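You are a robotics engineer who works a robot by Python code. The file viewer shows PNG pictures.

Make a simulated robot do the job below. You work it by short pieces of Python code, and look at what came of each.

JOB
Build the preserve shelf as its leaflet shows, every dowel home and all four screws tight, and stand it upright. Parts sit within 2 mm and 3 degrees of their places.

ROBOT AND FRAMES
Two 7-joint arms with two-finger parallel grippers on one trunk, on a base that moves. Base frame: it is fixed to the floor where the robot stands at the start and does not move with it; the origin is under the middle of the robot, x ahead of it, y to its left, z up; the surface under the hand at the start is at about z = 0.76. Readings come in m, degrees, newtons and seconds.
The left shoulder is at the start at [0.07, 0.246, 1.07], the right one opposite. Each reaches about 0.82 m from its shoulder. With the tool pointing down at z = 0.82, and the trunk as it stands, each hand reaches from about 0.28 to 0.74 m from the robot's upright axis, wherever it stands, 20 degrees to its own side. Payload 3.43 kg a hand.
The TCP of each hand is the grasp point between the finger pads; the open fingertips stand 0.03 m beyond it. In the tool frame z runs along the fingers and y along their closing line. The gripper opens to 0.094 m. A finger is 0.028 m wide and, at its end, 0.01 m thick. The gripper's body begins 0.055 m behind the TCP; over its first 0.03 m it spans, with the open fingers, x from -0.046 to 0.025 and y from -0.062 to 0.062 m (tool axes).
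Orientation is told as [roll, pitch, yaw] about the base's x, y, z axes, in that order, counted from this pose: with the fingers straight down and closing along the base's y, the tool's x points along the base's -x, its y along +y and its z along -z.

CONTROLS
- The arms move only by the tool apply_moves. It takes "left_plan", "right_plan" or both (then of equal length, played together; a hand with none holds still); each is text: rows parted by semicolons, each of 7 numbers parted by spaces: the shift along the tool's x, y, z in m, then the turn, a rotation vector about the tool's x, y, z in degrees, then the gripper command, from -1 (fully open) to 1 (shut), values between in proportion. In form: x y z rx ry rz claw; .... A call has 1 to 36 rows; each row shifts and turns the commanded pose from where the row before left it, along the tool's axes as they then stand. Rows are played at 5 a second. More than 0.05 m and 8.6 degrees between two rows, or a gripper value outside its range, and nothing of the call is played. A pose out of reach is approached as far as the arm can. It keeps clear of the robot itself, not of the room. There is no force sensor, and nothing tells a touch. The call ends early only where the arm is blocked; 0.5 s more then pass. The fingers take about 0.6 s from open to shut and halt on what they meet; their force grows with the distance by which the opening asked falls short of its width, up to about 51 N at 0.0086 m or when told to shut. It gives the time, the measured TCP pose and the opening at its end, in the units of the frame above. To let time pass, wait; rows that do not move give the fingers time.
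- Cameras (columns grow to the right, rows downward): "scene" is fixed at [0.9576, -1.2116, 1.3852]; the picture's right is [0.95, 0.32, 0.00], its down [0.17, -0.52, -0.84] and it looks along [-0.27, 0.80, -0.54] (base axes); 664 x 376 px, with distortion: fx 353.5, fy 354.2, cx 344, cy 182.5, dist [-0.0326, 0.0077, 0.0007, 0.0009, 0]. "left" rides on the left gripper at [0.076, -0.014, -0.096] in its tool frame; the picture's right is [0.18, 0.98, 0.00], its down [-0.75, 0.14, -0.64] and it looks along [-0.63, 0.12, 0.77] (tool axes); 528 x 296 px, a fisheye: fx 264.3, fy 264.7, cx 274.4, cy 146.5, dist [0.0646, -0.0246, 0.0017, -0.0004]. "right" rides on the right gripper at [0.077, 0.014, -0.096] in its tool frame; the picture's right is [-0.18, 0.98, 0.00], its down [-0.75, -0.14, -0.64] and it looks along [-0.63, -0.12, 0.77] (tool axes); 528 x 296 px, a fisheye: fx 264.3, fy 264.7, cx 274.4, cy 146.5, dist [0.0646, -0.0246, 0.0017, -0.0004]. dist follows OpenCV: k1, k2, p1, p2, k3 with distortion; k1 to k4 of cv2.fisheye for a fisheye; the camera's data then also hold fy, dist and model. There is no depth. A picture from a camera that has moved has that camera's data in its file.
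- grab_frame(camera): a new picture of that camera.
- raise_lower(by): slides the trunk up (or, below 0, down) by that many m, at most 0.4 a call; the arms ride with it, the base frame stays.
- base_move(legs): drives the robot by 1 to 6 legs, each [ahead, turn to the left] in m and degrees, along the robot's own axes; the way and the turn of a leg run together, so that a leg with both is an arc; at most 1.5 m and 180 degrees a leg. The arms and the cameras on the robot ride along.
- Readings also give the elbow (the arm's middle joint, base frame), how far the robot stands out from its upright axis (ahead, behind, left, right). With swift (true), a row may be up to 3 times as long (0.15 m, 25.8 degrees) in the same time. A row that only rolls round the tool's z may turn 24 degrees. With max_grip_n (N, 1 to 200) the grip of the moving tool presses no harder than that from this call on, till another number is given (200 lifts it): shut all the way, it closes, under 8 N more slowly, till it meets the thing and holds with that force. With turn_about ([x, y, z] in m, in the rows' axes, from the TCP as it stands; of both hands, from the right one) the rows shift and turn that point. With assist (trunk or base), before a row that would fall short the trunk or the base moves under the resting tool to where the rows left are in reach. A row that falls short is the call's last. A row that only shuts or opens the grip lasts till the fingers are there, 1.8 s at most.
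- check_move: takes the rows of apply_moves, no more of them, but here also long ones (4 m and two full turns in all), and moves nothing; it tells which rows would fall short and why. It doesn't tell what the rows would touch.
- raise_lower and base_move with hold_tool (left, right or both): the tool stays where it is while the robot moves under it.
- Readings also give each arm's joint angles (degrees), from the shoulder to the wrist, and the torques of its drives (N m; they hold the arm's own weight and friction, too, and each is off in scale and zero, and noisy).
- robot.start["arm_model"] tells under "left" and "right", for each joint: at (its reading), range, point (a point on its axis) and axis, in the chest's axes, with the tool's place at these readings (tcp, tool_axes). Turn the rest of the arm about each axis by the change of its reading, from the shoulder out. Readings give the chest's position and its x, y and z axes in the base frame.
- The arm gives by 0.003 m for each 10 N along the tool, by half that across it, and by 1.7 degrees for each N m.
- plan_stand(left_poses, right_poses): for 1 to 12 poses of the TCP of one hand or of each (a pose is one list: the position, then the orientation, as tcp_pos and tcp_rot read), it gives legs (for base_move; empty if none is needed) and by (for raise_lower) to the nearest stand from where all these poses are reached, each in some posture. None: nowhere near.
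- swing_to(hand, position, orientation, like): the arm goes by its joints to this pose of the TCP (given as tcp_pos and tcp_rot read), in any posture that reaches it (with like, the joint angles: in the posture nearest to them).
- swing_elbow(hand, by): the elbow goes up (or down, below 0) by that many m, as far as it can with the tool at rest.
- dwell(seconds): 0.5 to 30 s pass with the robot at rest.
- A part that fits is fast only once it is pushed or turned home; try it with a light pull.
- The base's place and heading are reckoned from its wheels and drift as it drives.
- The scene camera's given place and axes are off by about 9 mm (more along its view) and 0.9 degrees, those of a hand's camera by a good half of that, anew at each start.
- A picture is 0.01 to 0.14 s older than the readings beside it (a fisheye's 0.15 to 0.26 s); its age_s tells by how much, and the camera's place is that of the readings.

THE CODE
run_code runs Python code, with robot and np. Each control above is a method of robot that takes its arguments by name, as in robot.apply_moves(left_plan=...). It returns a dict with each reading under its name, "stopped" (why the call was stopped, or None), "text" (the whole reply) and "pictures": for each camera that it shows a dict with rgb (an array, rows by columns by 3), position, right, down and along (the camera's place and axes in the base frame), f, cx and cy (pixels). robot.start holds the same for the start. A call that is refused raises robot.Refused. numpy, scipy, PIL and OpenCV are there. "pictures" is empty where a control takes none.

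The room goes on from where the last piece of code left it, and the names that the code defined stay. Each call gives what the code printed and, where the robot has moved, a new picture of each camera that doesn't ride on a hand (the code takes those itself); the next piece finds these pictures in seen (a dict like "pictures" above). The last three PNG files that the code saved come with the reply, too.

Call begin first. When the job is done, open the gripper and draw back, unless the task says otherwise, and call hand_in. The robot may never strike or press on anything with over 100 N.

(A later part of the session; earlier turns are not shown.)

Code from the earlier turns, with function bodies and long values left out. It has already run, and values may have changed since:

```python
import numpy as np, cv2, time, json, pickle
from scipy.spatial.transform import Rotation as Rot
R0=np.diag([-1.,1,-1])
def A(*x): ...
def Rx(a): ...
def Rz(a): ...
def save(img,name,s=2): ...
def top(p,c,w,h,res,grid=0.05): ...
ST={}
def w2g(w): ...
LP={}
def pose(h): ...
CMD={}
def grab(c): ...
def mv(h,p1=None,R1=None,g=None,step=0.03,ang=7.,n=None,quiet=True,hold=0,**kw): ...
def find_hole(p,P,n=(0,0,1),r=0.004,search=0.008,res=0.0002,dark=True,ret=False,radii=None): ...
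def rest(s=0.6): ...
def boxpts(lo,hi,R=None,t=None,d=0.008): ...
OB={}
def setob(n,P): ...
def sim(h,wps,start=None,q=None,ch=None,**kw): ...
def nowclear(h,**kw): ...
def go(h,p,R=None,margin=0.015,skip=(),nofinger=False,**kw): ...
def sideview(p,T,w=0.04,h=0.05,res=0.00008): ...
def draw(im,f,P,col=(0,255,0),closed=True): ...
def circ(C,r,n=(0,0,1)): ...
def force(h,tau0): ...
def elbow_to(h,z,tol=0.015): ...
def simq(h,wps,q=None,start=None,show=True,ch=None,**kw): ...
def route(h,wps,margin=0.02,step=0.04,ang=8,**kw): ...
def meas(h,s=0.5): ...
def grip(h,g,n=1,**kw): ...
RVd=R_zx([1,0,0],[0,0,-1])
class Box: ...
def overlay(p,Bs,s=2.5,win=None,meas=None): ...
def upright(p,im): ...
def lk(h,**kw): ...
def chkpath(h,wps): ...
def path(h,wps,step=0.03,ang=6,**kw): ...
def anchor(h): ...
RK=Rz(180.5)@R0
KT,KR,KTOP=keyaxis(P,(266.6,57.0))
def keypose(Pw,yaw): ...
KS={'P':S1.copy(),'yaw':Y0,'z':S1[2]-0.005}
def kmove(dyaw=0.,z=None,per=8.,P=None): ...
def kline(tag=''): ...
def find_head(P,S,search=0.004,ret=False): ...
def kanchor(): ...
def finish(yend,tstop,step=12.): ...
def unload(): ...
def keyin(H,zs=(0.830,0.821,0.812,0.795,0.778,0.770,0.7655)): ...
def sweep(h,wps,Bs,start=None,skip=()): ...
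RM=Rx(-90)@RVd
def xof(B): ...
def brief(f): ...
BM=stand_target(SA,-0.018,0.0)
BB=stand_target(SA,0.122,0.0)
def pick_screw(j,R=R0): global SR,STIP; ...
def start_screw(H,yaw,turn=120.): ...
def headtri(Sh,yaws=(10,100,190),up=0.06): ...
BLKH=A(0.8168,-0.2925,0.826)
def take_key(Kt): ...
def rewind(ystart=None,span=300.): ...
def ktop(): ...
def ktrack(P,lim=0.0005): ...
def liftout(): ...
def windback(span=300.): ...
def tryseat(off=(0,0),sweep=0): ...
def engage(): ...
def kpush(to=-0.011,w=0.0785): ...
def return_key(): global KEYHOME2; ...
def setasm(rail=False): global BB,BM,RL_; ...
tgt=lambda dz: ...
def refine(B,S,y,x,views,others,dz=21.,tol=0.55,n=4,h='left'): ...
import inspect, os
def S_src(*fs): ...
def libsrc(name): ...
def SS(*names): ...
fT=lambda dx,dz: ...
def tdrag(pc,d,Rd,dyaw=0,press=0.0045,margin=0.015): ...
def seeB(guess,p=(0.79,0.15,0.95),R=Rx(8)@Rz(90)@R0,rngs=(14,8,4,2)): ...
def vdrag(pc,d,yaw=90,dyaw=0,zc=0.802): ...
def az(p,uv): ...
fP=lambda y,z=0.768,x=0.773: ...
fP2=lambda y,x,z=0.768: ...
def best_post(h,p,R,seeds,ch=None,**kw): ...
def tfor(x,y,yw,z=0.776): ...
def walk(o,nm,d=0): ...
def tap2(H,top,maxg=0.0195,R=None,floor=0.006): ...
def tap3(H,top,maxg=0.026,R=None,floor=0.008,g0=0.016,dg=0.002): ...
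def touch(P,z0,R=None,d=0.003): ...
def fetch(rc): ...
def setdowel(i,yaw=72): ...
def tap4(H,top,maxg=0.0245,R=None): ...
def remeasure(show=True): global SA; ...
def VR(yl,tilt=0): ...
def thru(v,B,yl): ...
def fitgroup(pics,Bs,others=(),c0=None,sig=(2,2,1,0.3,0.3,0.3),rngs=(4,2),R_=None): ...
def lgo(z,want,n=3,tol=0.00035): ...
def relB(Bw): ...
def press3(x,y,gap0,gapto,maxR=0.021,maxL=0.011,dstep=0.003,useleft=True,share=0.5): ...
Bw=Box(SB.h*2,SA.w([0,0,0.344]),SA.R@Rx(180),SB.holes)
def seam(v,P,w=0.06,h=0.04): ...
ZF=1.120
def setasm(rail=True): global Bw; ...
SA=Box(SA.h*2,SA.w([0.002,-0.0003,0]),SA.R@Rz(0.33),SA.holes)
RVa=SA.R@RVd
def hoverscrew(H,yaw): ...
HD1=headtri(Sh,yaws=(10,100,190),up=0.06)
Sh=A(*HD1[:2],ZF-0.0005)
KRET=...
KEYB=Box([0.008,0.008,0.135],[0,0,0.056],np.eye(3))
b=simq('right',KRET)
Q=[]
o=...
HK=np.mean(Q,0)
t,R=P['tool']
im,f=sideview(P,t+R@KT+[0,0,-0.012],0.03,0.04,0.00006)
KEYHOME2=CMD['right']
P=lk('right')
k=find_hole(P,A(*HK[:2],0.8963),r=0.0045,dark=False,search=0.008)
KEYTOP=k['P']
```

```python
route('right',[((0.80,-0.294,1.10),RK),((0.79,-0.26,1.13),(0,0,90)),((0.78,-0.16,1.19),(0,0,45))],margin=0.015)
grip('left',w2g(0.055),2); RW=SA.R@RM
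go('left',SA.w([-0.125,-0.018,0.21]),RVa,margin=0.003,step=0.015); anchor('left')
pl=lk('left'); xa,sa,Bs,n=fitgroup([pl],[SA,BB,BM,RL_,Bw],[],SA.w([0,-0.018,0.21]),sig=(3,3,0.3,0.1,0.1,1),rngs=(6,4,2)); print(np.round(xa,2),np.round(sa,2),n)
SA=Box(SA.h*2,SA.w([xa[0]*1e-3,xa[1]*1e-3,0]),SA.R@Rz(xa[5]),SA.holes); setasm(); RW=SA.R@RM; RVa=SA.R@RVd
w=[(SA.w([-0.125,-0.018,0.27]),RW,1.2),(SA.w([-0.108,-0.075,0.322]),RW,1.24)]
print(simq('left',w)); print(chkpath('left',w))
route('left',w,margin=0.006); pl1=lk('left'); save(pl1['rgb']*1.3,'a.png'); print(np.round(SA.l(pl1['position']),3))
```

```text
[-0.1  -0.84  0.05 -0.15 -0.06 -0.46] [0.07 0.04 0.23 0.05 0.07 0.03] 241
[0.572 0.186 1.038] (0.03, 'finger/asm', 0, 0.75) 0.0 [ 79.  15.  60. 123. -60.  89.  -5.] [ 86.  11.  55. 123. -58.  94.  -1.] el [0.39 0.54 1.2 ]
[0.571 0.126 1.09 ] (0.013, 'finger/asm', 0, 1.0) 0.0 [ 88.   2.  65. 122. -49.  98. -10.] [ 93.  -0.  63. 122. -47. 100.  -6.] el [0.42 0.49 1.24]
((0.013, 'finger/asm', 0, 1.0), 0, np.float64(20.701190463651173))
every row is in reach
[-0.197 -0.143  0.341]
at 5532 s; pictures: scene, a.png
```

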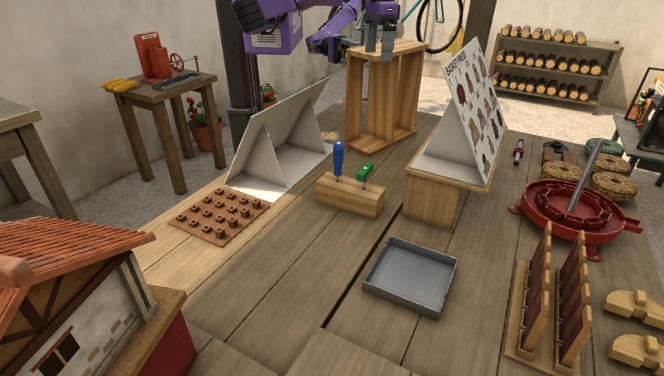

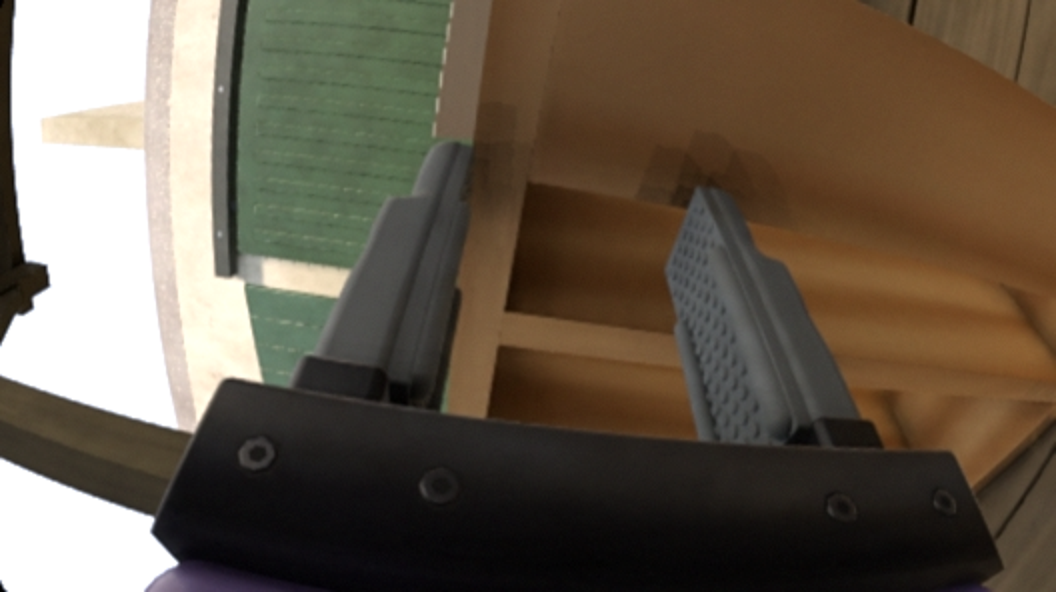

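```python
gp=SA.w([-0.018,-0.018,0.172])
route('left',[(SA.w([-0.125,-0.018,0.27]),RW,1.2),(SA.w([-0.125,-0.018,0.172]),RVa,1.18)],margin=0.008); anchor('left')
pl=lk('left'); xa,sa,Bs,n=fitgroup([pl],[SA,BB,BM,RL_,Bw],[],SA.w([0,-0.018,0.172]),sig=(3,3,0.3,0.1,0.1,1),rngs=(4,2)); print(np.round(xa,2),n)
go('left',gp,RVa,margin=0.004,step=0.015); grip('left',w2g(0.03),2); print(grip('left',1,3)); t,Rt=meas('left'); print(np.round((t-gp)*1e3,1))
HP=[b.inv(gp,RVa) for b in (SA,BB,BM,RL_,Bw)]
Y0_=-12; PXY=A(0.665,0.275)
def rollwp(th,clear=0.02): return (A(*PXY,0.76+clear+0.18*np.cos(np.radians(th))+0.168*np.sin(np.radians(th))),Rz(Y0_)@Rx(-th)@RVd)
WS=[(gp+[0,0,0.02],RVa),rollwp(0)]+[rollwp(a) for a in range(10,91,10)]
sweep('left',WS,HP,skip=('asm','table')); print(simq('left',WS,skip=('asm',),show=False)); print(chkpath('left',WS))
print('to right hand',min(np.linalg.norm(np.vstack([b.tf(*w).pts() for b in HP])-pose('right')[0],axis=1).min() for w in WS))
print(simq('left',[rollwp(90,0),(rollwp(90,0)[0]-rollwp(90)[1][:,2]*0.12,rollwp(90)[1])],skip=('asm',),start=WS[-1],q=sim('left',WS,skip=('asm',))[2]))
```

```text
[-0.34  0.46  0.07 -0.03  0.08  0.07] 249
0.0205
[ 0.9 -0.5  0.4]
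  held: {'leaflet': 0.062, 'z': 0.01}
  held: {'leaflet': 0.07, 'z': 0.02}
  held: {'z': 0.019}
  held: {'post': 0.116, 'z': 0.019}
  held: {'leaflet': 0.108, 'post': 0.103, 'z': 0.019}
  held: {'leaflet': 0.083, 'post': 0.097, 'z': 0.019}
  held: {'leaflet': 0.064, 'post': 0.096, 'z': 0.019}
  held: {'leaflet': 0.06, 'post': 0.097, 'z': 0.019}
  held: {'leaflet': 0.063, 'post': 0.103, 'z': 0.019}
  held: {'leaflet': 0.078, 'post': 0.118, 'z': 0.019}
  held: {'leaflet': 0.091, 'z': 0.019}
((0.098, 'cam/table', 0, 1.0), 0, np.float64(12.716942403123813))
every row is in reach
to right hand 0.18147048441255534
[0.665 0.275 0.928] (0.104, 'body/table', 0, 1.0) 0.0 [ 72.  16.  55.  95. -67.  76.  19.]  el [0.36 0.55 1.13]
[0.548 0.3   0.928] (0.104, 'body/table', 0, 0.2) 0.0 [ 70.  29.  48. 116. -82.  89.   9.]  el [0.31 0.6  1.13]
((0.104, 'body/table', 0, 1.0), 0, np.float64(28.482234638352153))
at 5544 s; pictures: scene
```

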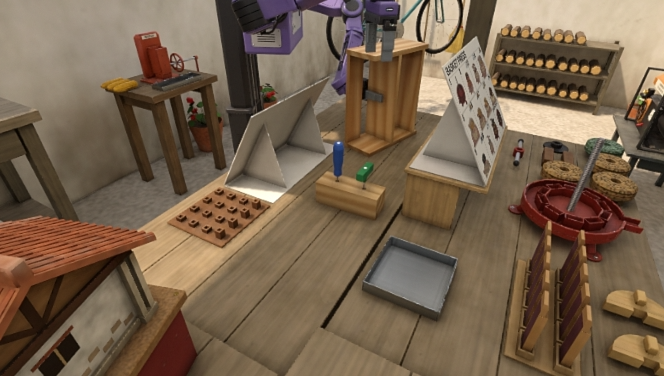

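```python
go('right',(0.78,-0.19,1.13),Rx(25)@Rz(90)@R0); OB.pop('asm',None)
def seeheld(nm):
    t,Rt=meas('left'); Bs=[b.tf(t,Rt) for b in HP]; v=lk('right')
    x,s,Bn,n=fitgroup([v],Bs,[],t,sig=(2,2,2,2,2,2),rngs=(8,4,2),R_=Rz(Y0_)); print('err',np.round((t-CMD['left'][0])*1e3,1),np.round(Rot.from_matrix(Rt@CMD['left'][1].T).as_rotvec(degrees=True),1),'in grip',np.round(x,2),n,ST['left_width'])
    save(overlay(v,Bn,s=2),nm,1); return Bn
mv('left',*WS[0],step=0.005); Bn=seeheld('a.png')
assert min(b.pts()[:,2].min() for b in Bn)>0.768
path('left',WS[1:6],step=0.012,ang=3); Bn=seeheld('b.png'); print('lowest',min(b.pts()[:,2].min() for b in Bn))
```

```text
err [ 0.9 -1.  -0.1] [-0.1  0.1  0.2] in grip [-1.85  0.84 -2.35 -0.5   0.04  0.26] 250 0.0205
err [ 1.2  0.8 -0.1] [ 0.2  0.2 -0. ] in grip [ -3.15  -1.26 -32.01  -6.27  -8.5   -0.36] 87 0.0205
lowest 0.7436756377313177
at 5557 s; pictures: scene, a.png, b.png
```

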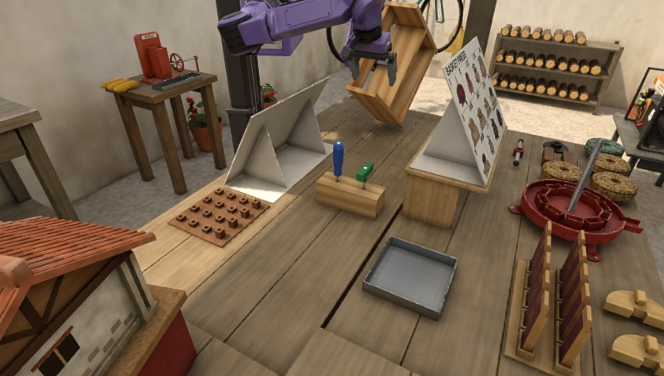

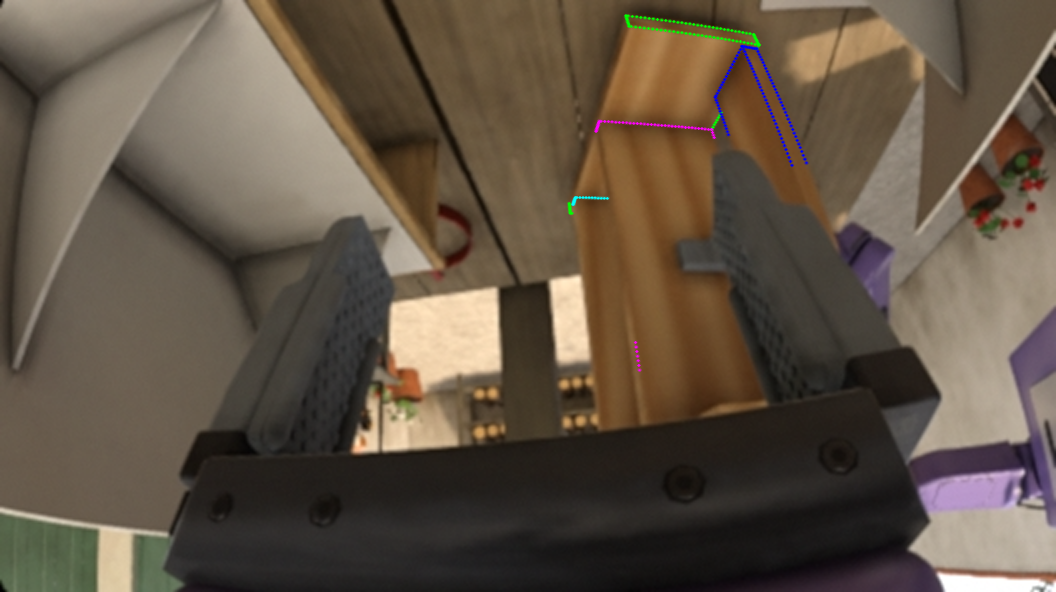

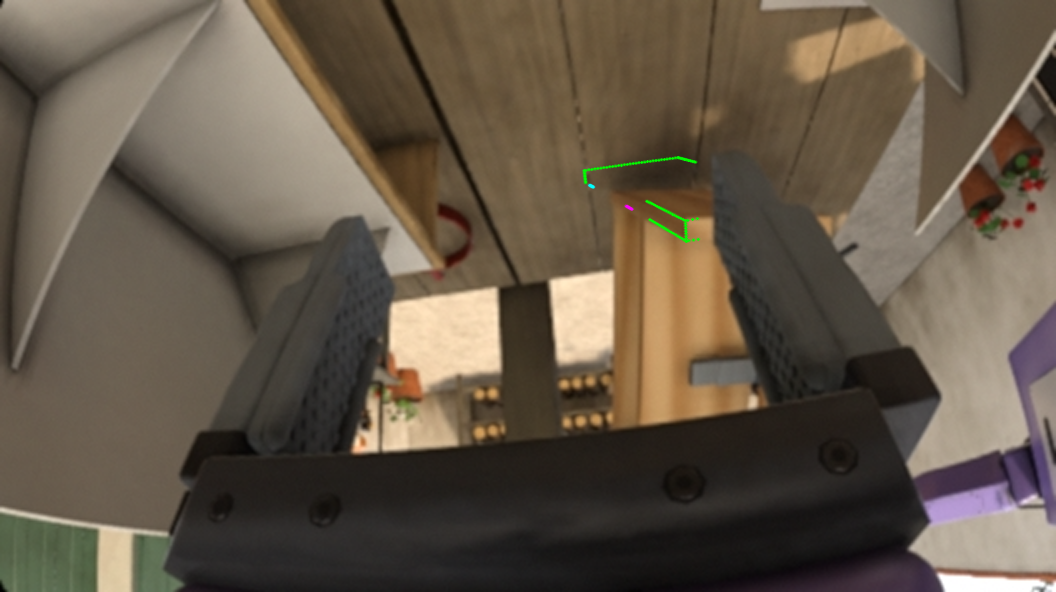

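```python
t,Rt=meas('left'); Bs=[b.tf(t,Rt) for b in HP]; v=lk('right'); pl=lk('left',free=False)
v_=dict(v); v_['occ']=[]; save(overlay(v_,Bs,s=2),'a.png',1); save(overlay(pl,Bs,s=2),'b.png',1)
```

```text
at 5558 s; pictures: scene, a.png, b.png
```

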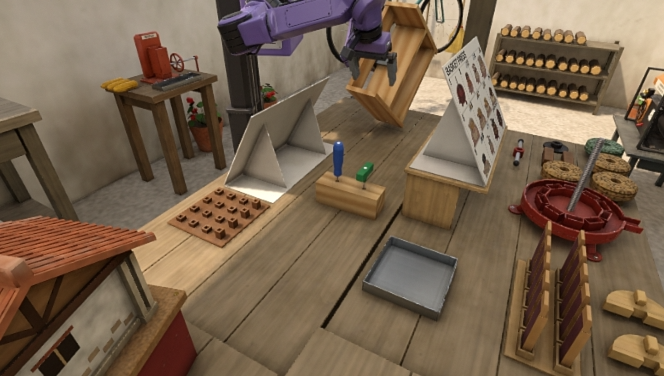

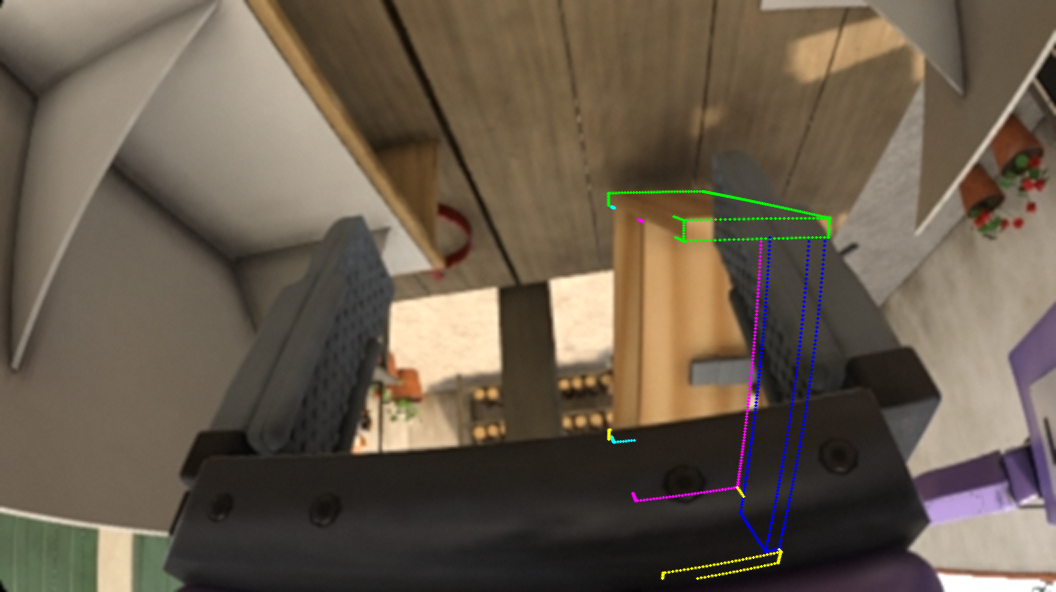

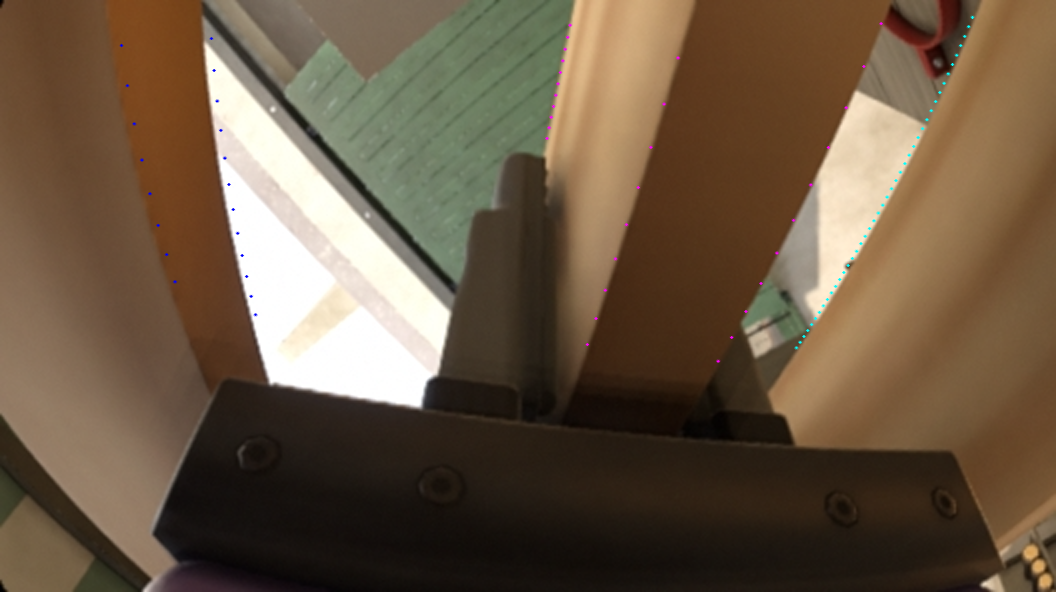

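```python
path('left',WS[6:],step=0.012,ang=3)
t,Rt=meas('left'); Bs=[b.tf(t,Rt) for b in HP]; setob('asm',np.vstack([b.pts() for b in Bs]))
v1=lk('right'); go('right',(0.82,-0.05,1.05),Rx(20)@Rz(110)@R0); v2=lk('right')
x,s,Bn,n=fitgroup([v1,v2],Bs,[],t,sig=(2,2,2,1,1,1),rngs=(6,4,2),R_=Rz(Y0_)); print(np.round(x,2),np.round(s,2),n,np.round((t-CMD['left'][0])*1e3,1))
for b in (Bn[0],Bn[4]): print(np.round([b.w([sx*0.065,sy*0.15,0])[2] for sx in(-1,1) for sy in (-1,1)],4))
save(overlay(v1,Bn,s=2),'a.png',1); save(overlay(v2,Bn,s=2),'b.png',1)
```

```text
[-1.96  1.37 -4.04 -0.14 -0.22 -0.18] [0.26 0.21 0.21 0.04 0.04 0.07] 507 [0.4 0.5 0.9]
[1.0773 0.7773 1.077  0.777 ]
[0.7767 1.0767 0.7764 1.0764]
at 5567 s; pictures: scene, a.png, b.png
```

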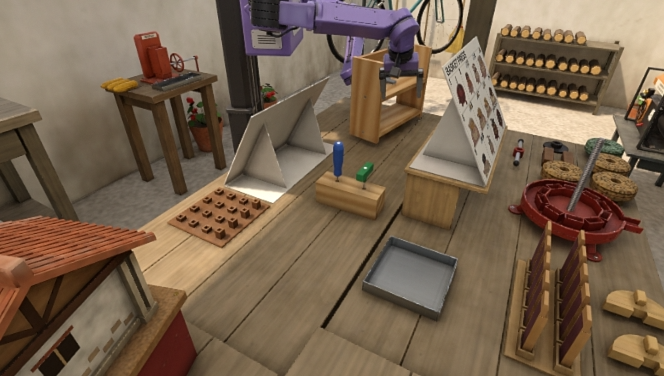

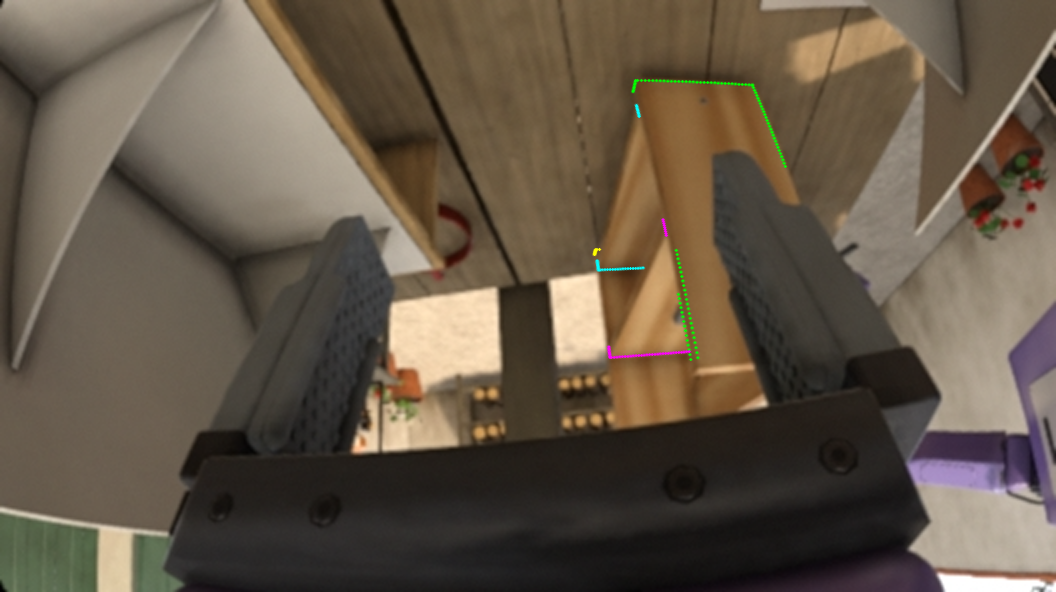

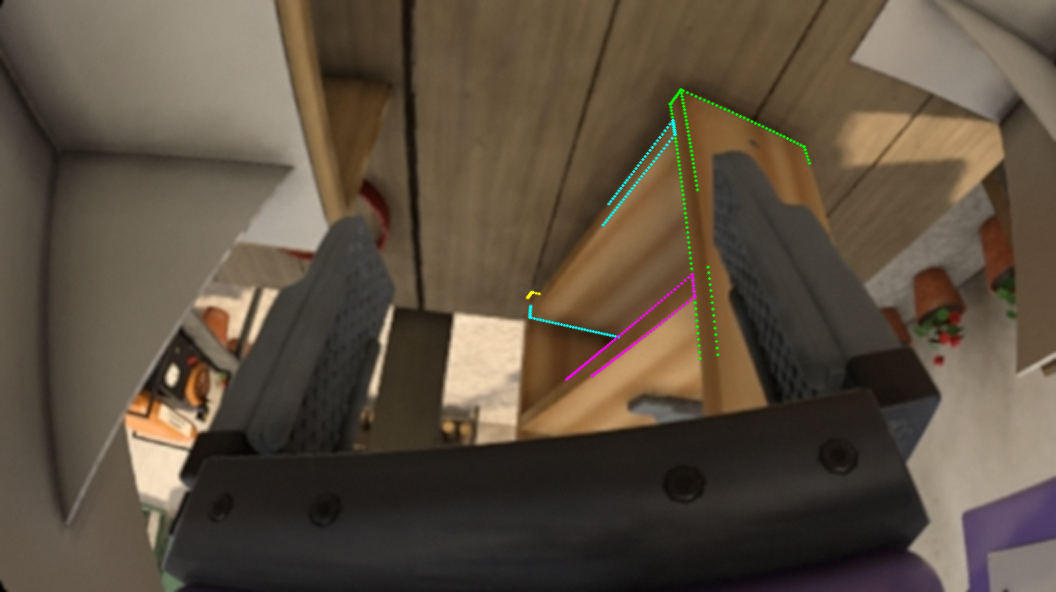

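```python
p0,Rf=CMD['left']; mv('left',A(*p0[:2],0.936),step=0.004); rest(0.5); tau=A(ST['left_joint torques'])
for z in (0.932,0.930,0.928,0.926,0.924):
    mv('left',A(*p0[:2],z),step=0.001); t,Rt=meas('left'); F=force('left',tau); print(z,np.round((t-CMD['left'][0])*1e3,1),np.round(F,1))
    if F[2]>11 or t[2]-z>0.003: break
```

```text
0.932 [-0.2  1.3  0.7] [-1.3  1.1  0.8]
0.93 [ 1.4  1.  -0. ] [-0.4  0.9  0.5]
0.928 [0.2 0.5 0.8] [-0.8  0.9  2.2]
0.926 [-0.1  0.7  2.8] [-0.5  1.1  5.9]
0.924 [-0.2  0.7  4.7] [ 0.7  2.3 14.8]
at 5575 s; pictures: scene
```

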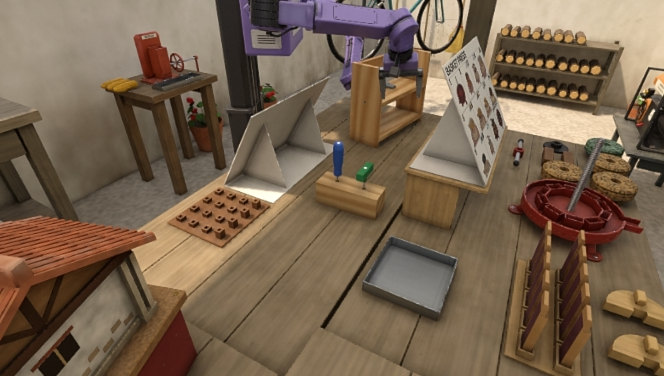

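```python
mv('left',A(*p0[:2],0.927),step=0.001); grip('left',w2g(0.032),2); grip('left',w2g(0.055),2); t,_=meas('left'); print(np.round(t,4))
mv('left',A(*p0[:2],0.9285),step=0.001); mv('left',CMD['left'][0]-Rf[:,2]*0.125,step=0.012); grip('left',-1,2)
Bs=[b.tf(A(*p0[:2],0.928),Rf) for b in HP]; setob('asm',np.vstack([b.pts() for b in Bs]))
pl=lk('left'); v2=lk('right')
x,s,BF,n=fitgroup([pl,v2],Bs,[],A(*p0[:2],0.928),sig=(2,2,2,1,1,1),rngs=(6,4,2),R_=Rz(Y0_)); print(np.round(x,2),np.round(s,2),n)
save(overlay(pl,BF,s=2),'a.png',1); save(overlay(v2,BF,s=2),'b.png',1)
```

```text
[0.6647 0.2752 0.9273]
[-0.7  -0.5  -0.49  0.22  0.11 -0.11] [0.1  0.28 0.05 0.04 0.03 0.07] 657
at 5585 s; pictures: scene, a.png, b.png
```

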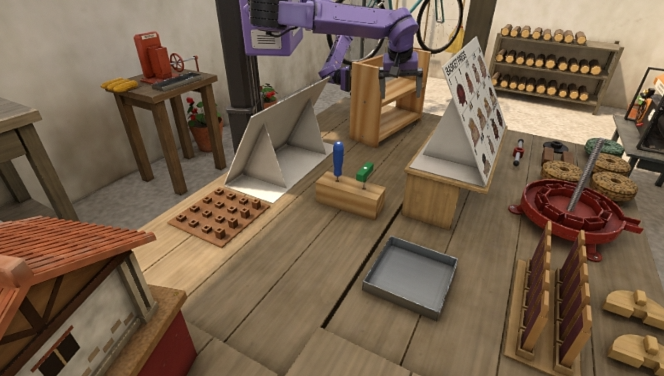

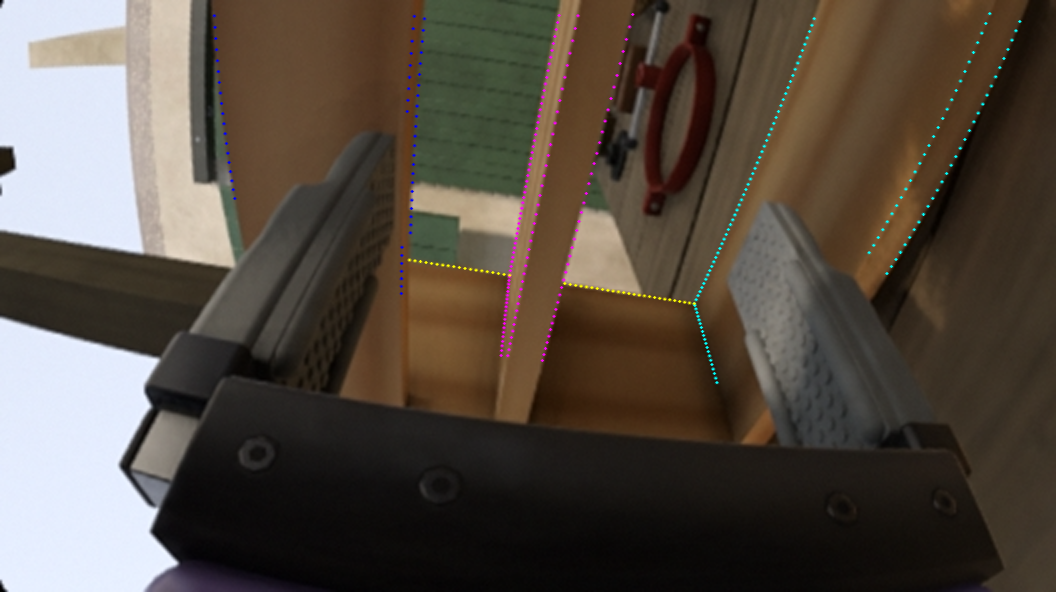

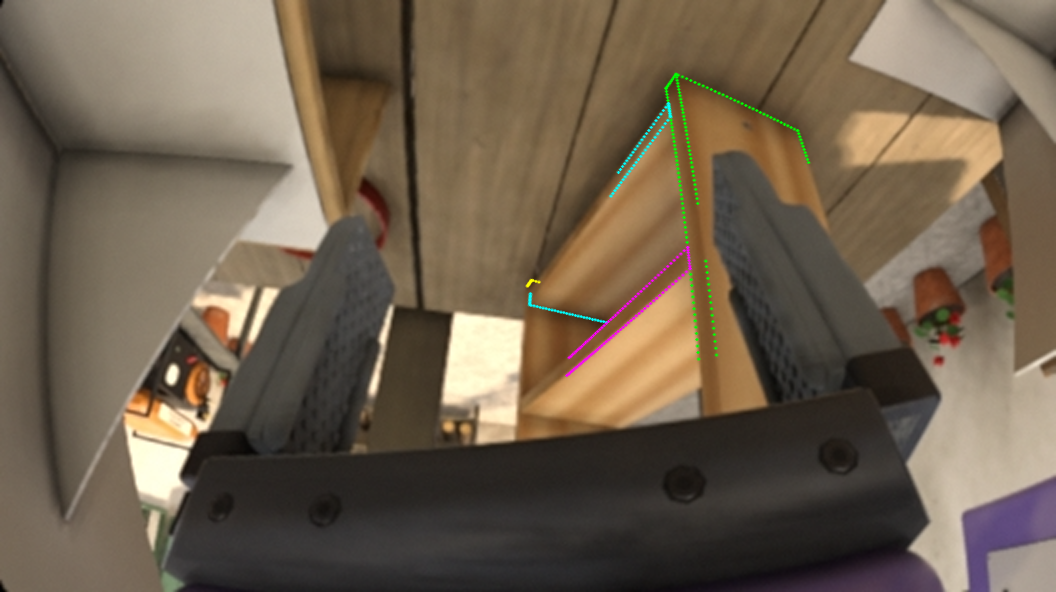

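```python
cA=BF[0].c; cB=BF[4].c
go('right',(0.80,-0.08,1.18),Rz(80)@R0); elbow_to('right',1.30)
pA=BF[3].w([0,-0.035,-0.164]); pB=BF[3].w([0,-0.035,0.164]); print(pA,pB)
ims=[]
for pp in (pA,pB):
    go('right',A(pp[0]+0.02,pp[1]+0.03,1.135),Rz(80)@R0); v=lk('right'); ims.append(top(v,pp,0.09,0.09,0.0002,grid=0))
save(np.hstack(ims),'a.png',1)
go('right',(0.72,0.10,1.22),Rz(70)@R0)
print([ (k,type(v).__name__) for k,v in LP.items()][:12]); print([f for f in os.listdir('.') if f.endswith('.png')][:60])
```

```text
[0.5918 0.122  1.054 ] [0.6606 0.4427 1.0552]
Traceback (most recent call last):
  File "code372", line 6, in <module>
    go('right',A(pp[0]+0.02,pp[1]+0.03,1.135),Rz(80)@R0); v=lk('right'); ims.append(top(v,pp,0.09,0.09,0.0002,grid=0))
    ~~^^^^^^^^^^^^^^^^^^^^^^^^^^^^^^^^^^^^^^^^^^^^^^^^^^
RuntimeError: right hand would fall short: row 1 (row 1: joint 2 at its end (1 is at the shoulder); short by 0.012 m and 0.0 degrees; no clear posture reaches the last pose from here; it does with the base 0.1 m ahead and 0.0 to the left; it does with the tool turned by [28.0, -10.0, 0.0] degrees about the base axes; with assist the robot looks for a place from which the rows are in reach)
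at 5591 s; pictures: scene
```

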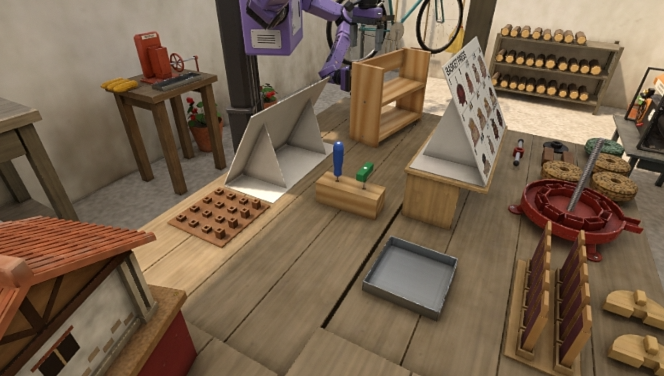

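```python
go('right',A(pB[0]+0.01,pB[1]-0.04,1.135),Rx(15)@Rz(80)@R0); v=lk('right'); ims.append(top(v,pB,0.09,0.09,0.0002,grid=0))
save(np.hstack(ims),'a.png',1)
go('right',(0.70,0.15,1.20),Rz(70)@R0)
print([ (k,type(v).__name__) for k,v in LP.items()][:12]); print([f for f in os.listdir('.') if f.endswith('.png')][:60])
```

```text
[((0.28, 0.06), 'dict'), ((0.2, 0.06), 'dict'), ((0.12, 0.06), 'dict'), ((0.045, 0.06), 'dict'), ((0.045, 0.15), 'dict'), ((0.12, 0.15), 'dict'), ((0.2, 0.15), 'dict'), ((0.28, 0.15), 'dict'), ((0.36, 0.15), 'dict'), ((0.36, 0.065), 'dict'), ((0.36, 0.235), 'dict'), ((0.28, 0.235), 'dict')]
['a.png', 'c.png', 'scene.png', 'left.png', 'b.png', 'right.png']
at 5597 s; pictures: scene, a.png
```

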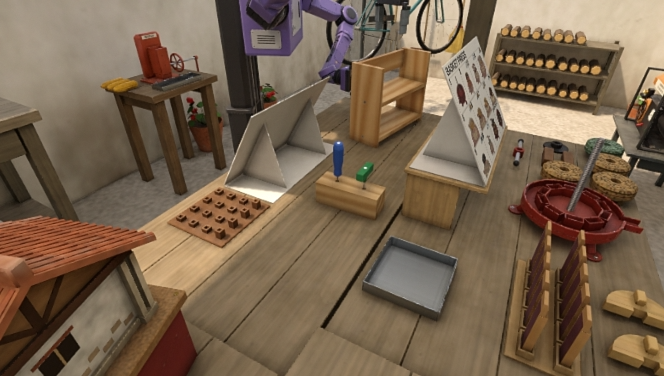

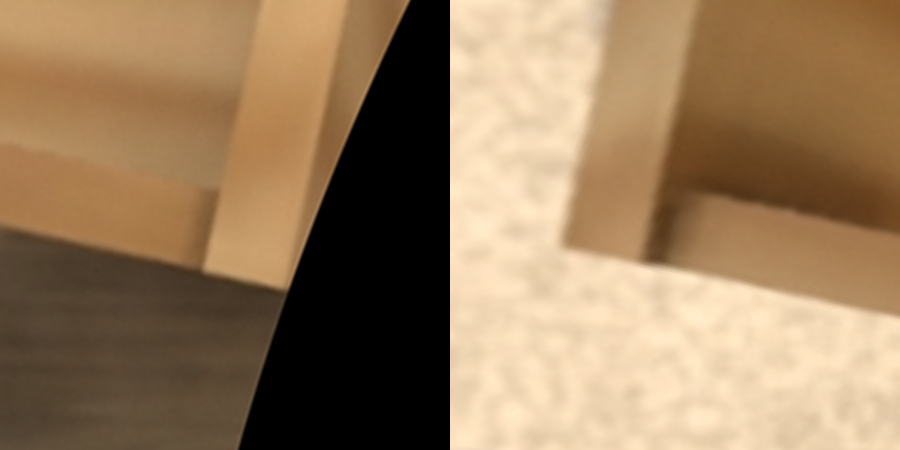

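```python
print(list(LP.keys()))
def ut(p): return upright(p,p['rgb'])
ks=list(LP.keys()); T_=[ut(LP[k]) for k in ks]; print({t.shape for t in T_})
T_=[cv2.resize(t,(528,296)) if t.shape[0]==296 else cv2.resize(t,(296,528)) for t in T_]
n=4 if T_[0].shape[0]==296 else 7
while len(T_)%n: T_.append(np.zeros_like(T_[0]))
save(np.vstack([np.hstack(T_[i:i+n]) for i in range(0,len(T_),n)]),'a.png',1)
```

```text
[(0.28, 0.06), (0.2, 0.06), (0.12, 0.06), (0.045, 0.06), (0.045, 0.15), (0.12, 0.15), (0.2, 0.15), (0.28, 0.15), (0.36, 0.15), (0.36, 0.065), (0.36, 0.235), (0.28, 0.235), (0.2, 0.235), (0.12, 0.235), (0.045, 0.235)]
{(296, 528, 3)}
at 5597 s; pictures: none, as the robot has not moved
```

View /workdir/runs/start0/a.png

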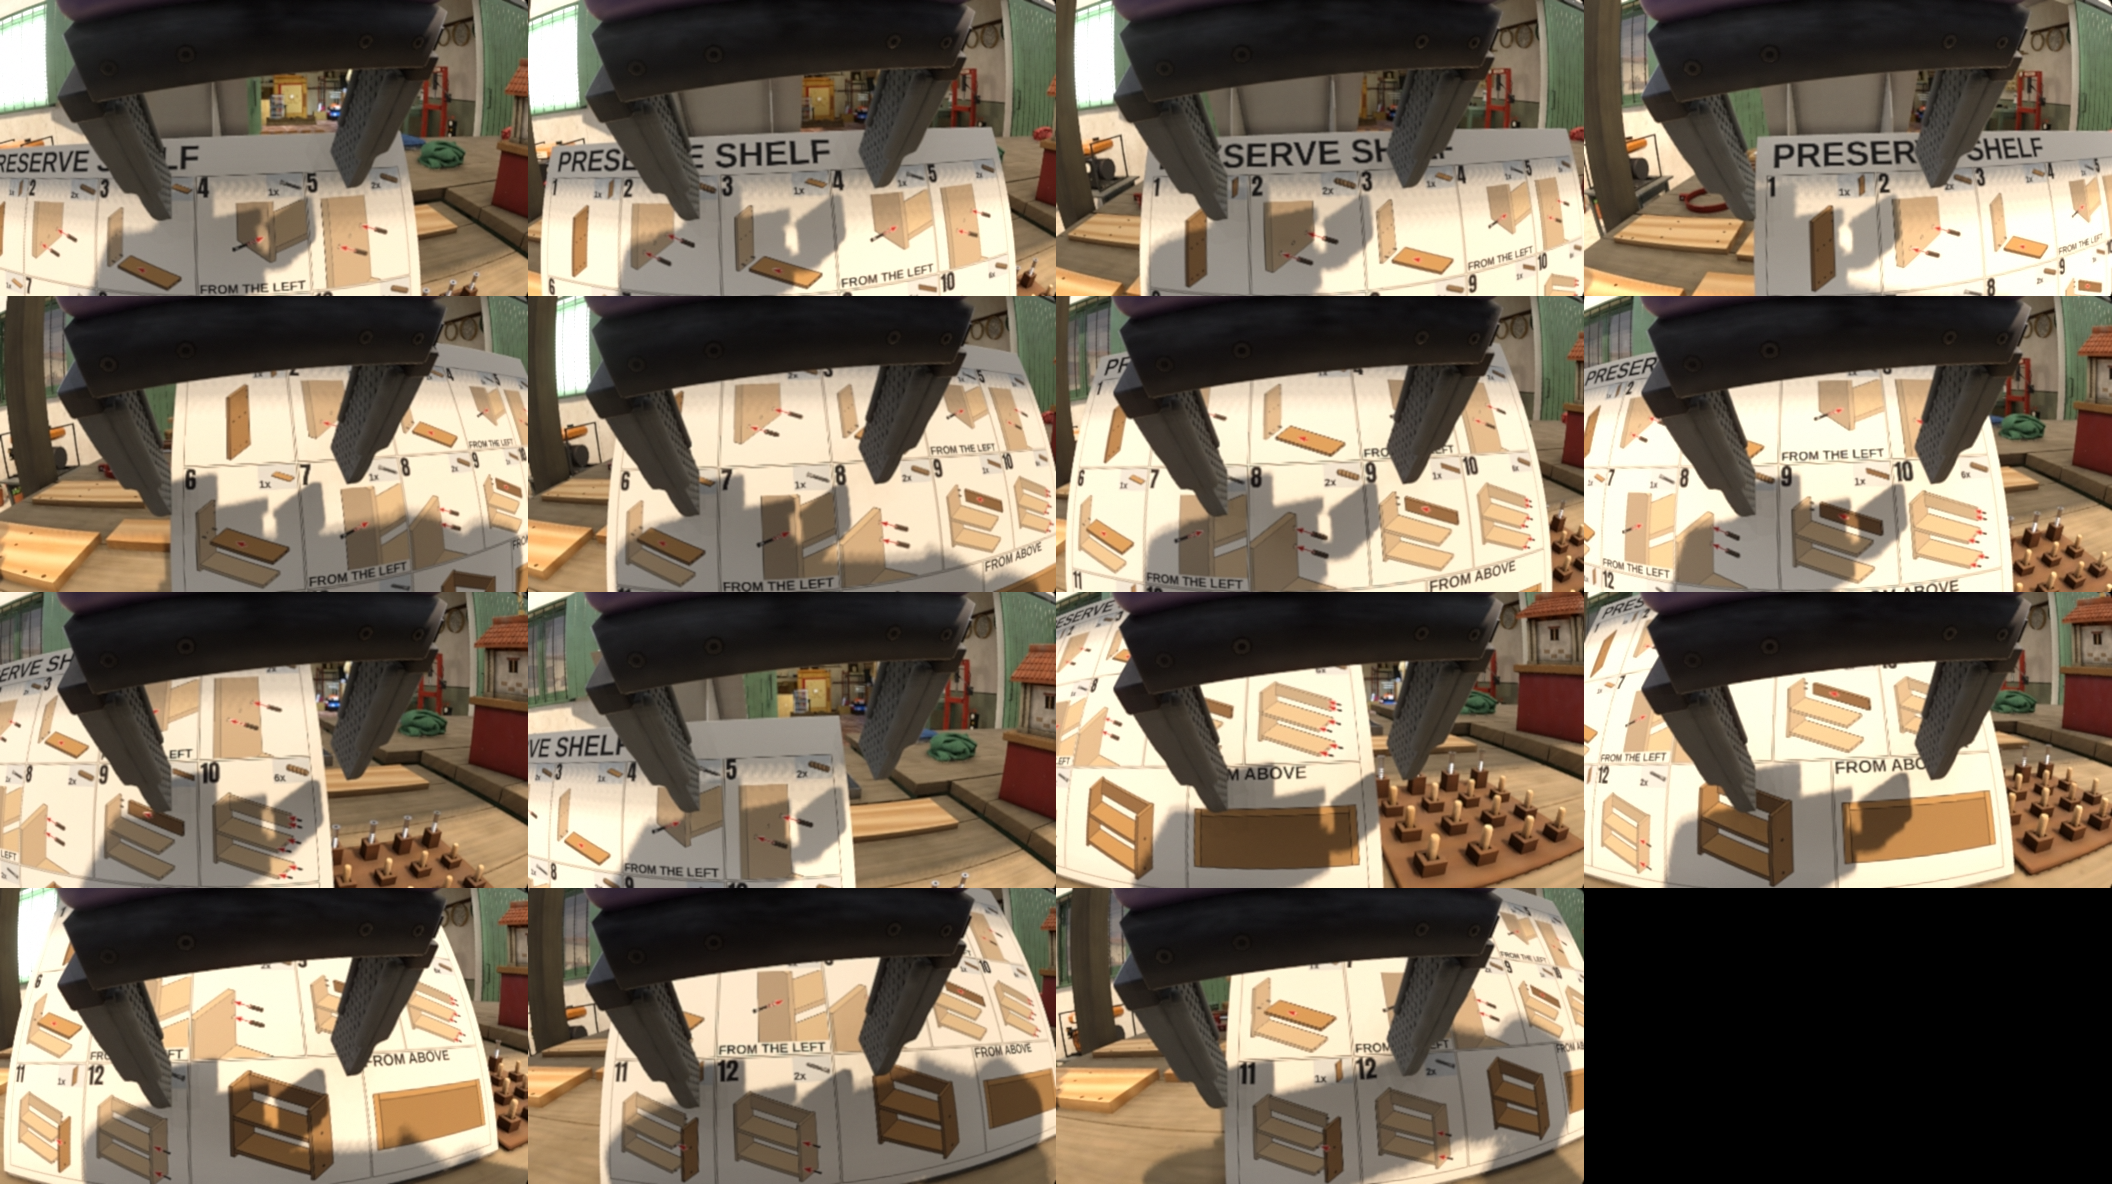

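```python
print(os.getcwd()); M_=np.vstack([np.hstack(T_[i:i+n]) for i in range(0,len(T_),n)]); print(M_.shape)
save(M_[:592],'l1.png',0.75); save(M_[592:],'l2.png',0.75)
```

```text
/workdir/runs/start0
(1184, 2112, 3)
at 5597 s; pictures: l1.png, l2.png
```

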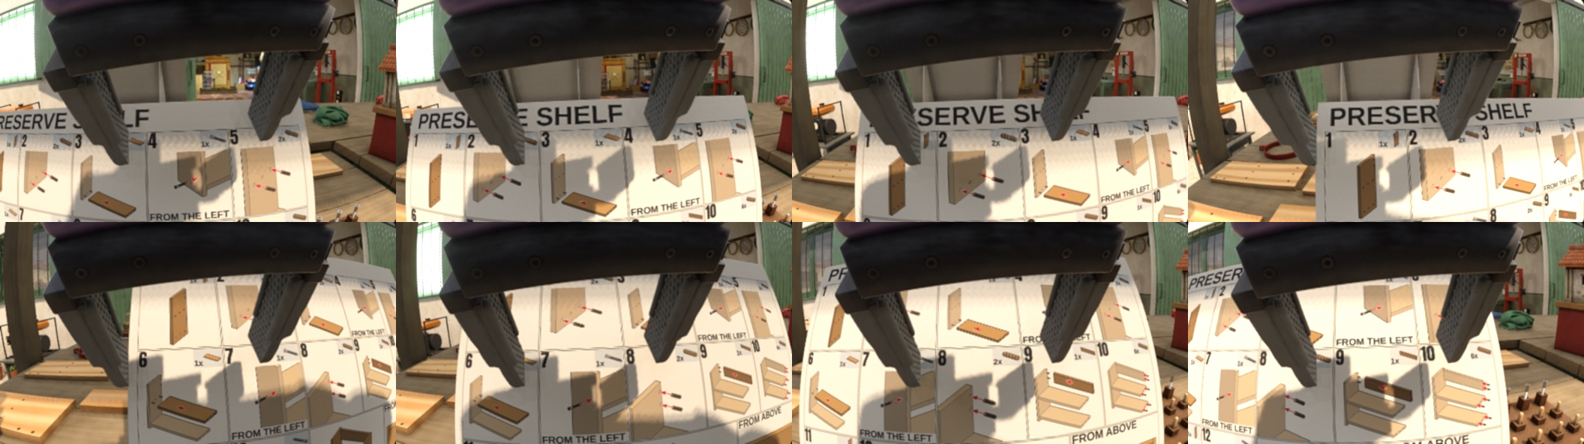

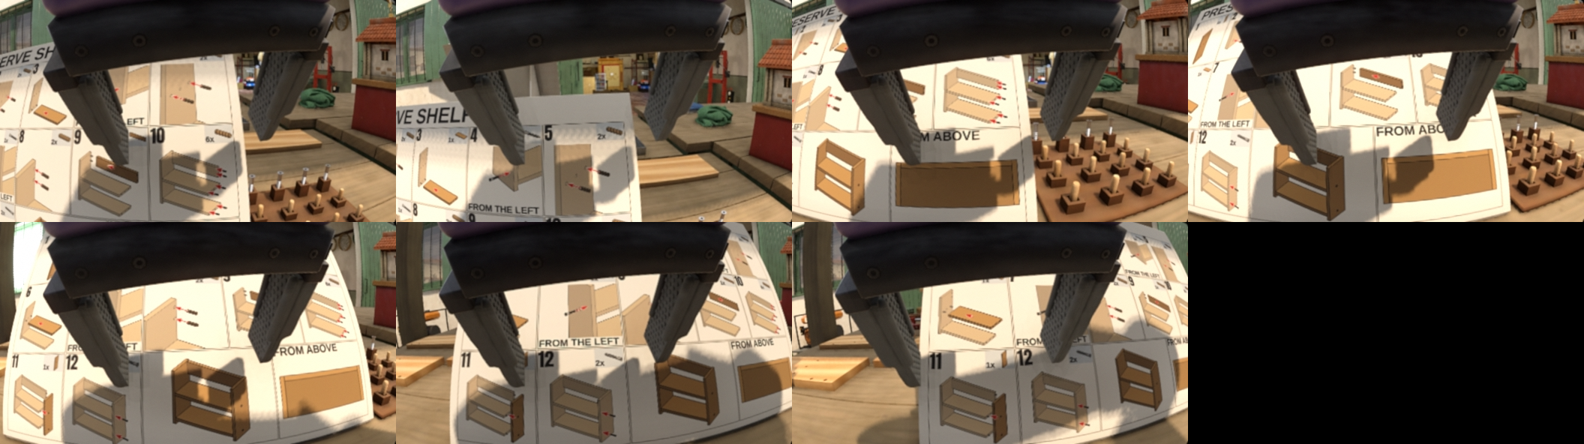

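```python
go('left',(0.47,0.42,0.95),Rf,margin=0.015)
go('right',(0.74,-0.06,1.17),Rz(70)@R0); go('right',(0.70,-0.10,1.10),Rx(25)@Rz(85)@R0); v=lk('right')
ims=[]
for y in (0.122,-0.018):
    Pp=BF[0].w([0,y,-0.008]); ims.append(sideview(v,Pp,0.05,0.05,0.00015)[0])
save(np.hstack(ims),'b.png',1)
go('right',(0.76,-0.14,1.15),Rz(40)@R0); rest(2.0)
s1=grab('scene')['rgb']; s0=robot.start['pictures']['scene']['rgb']; save(np.vstack([s0,s1]),'a.png',1.6)
print(ST['left_width'],ST['right_width'],nowclear('left'),nowclear('right'))
```

```text
0.094 0.094 (np.float64(0.1256910480502062), 'body/table') (np.float64(0.12550469491042757), 'body/bench')
at 5607 s; pictures: scene, b.png, a.png
```

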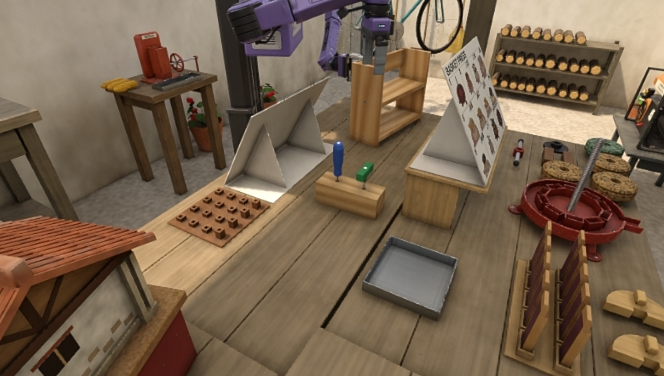

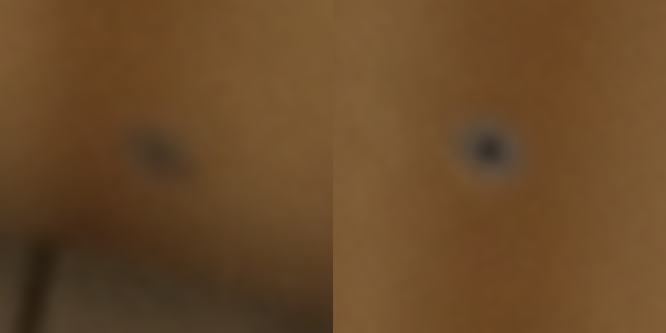

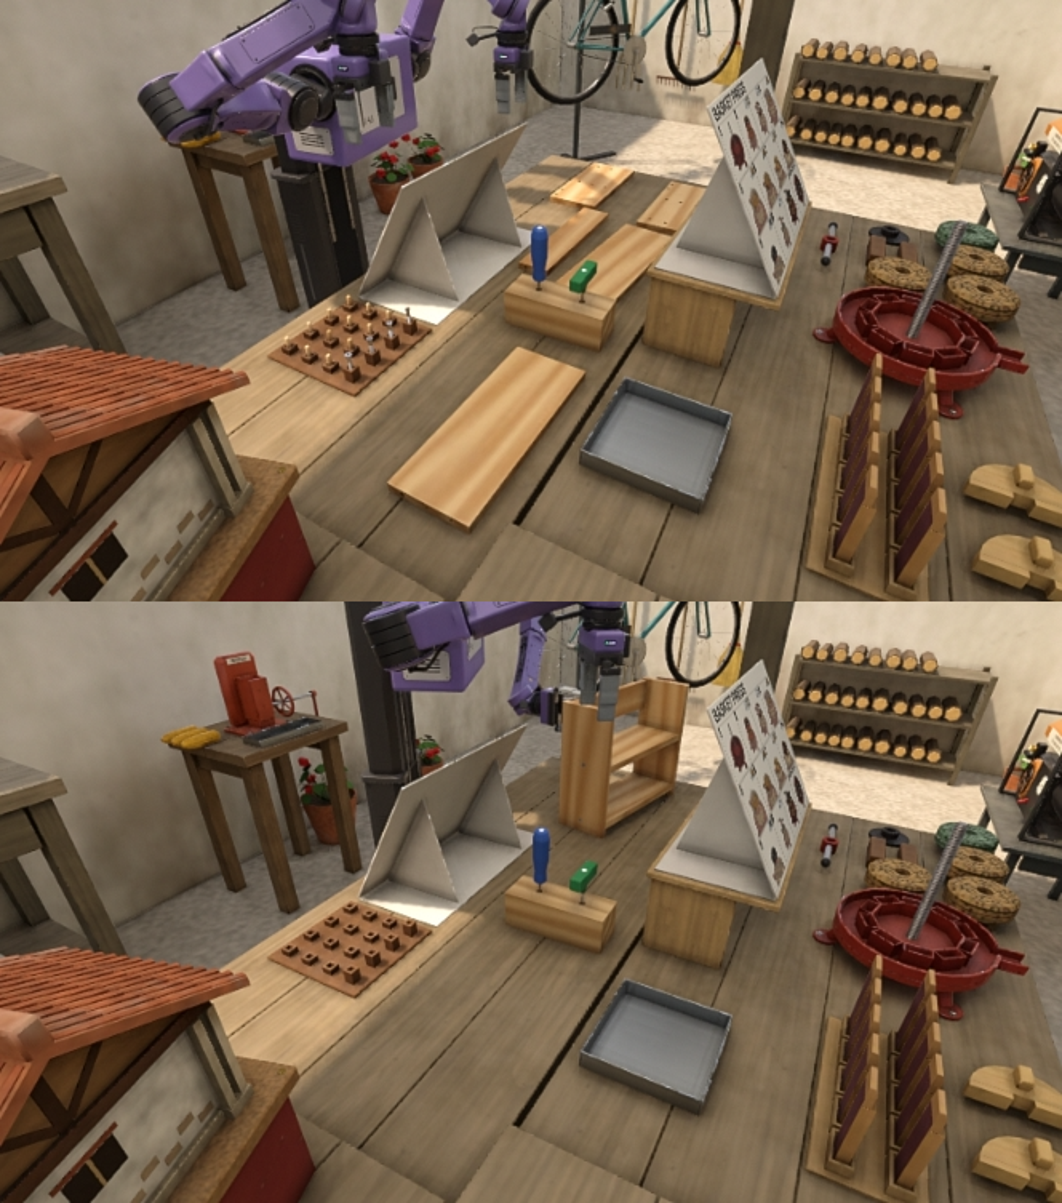

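Request:
hand_in()

```text
Handed in.
```

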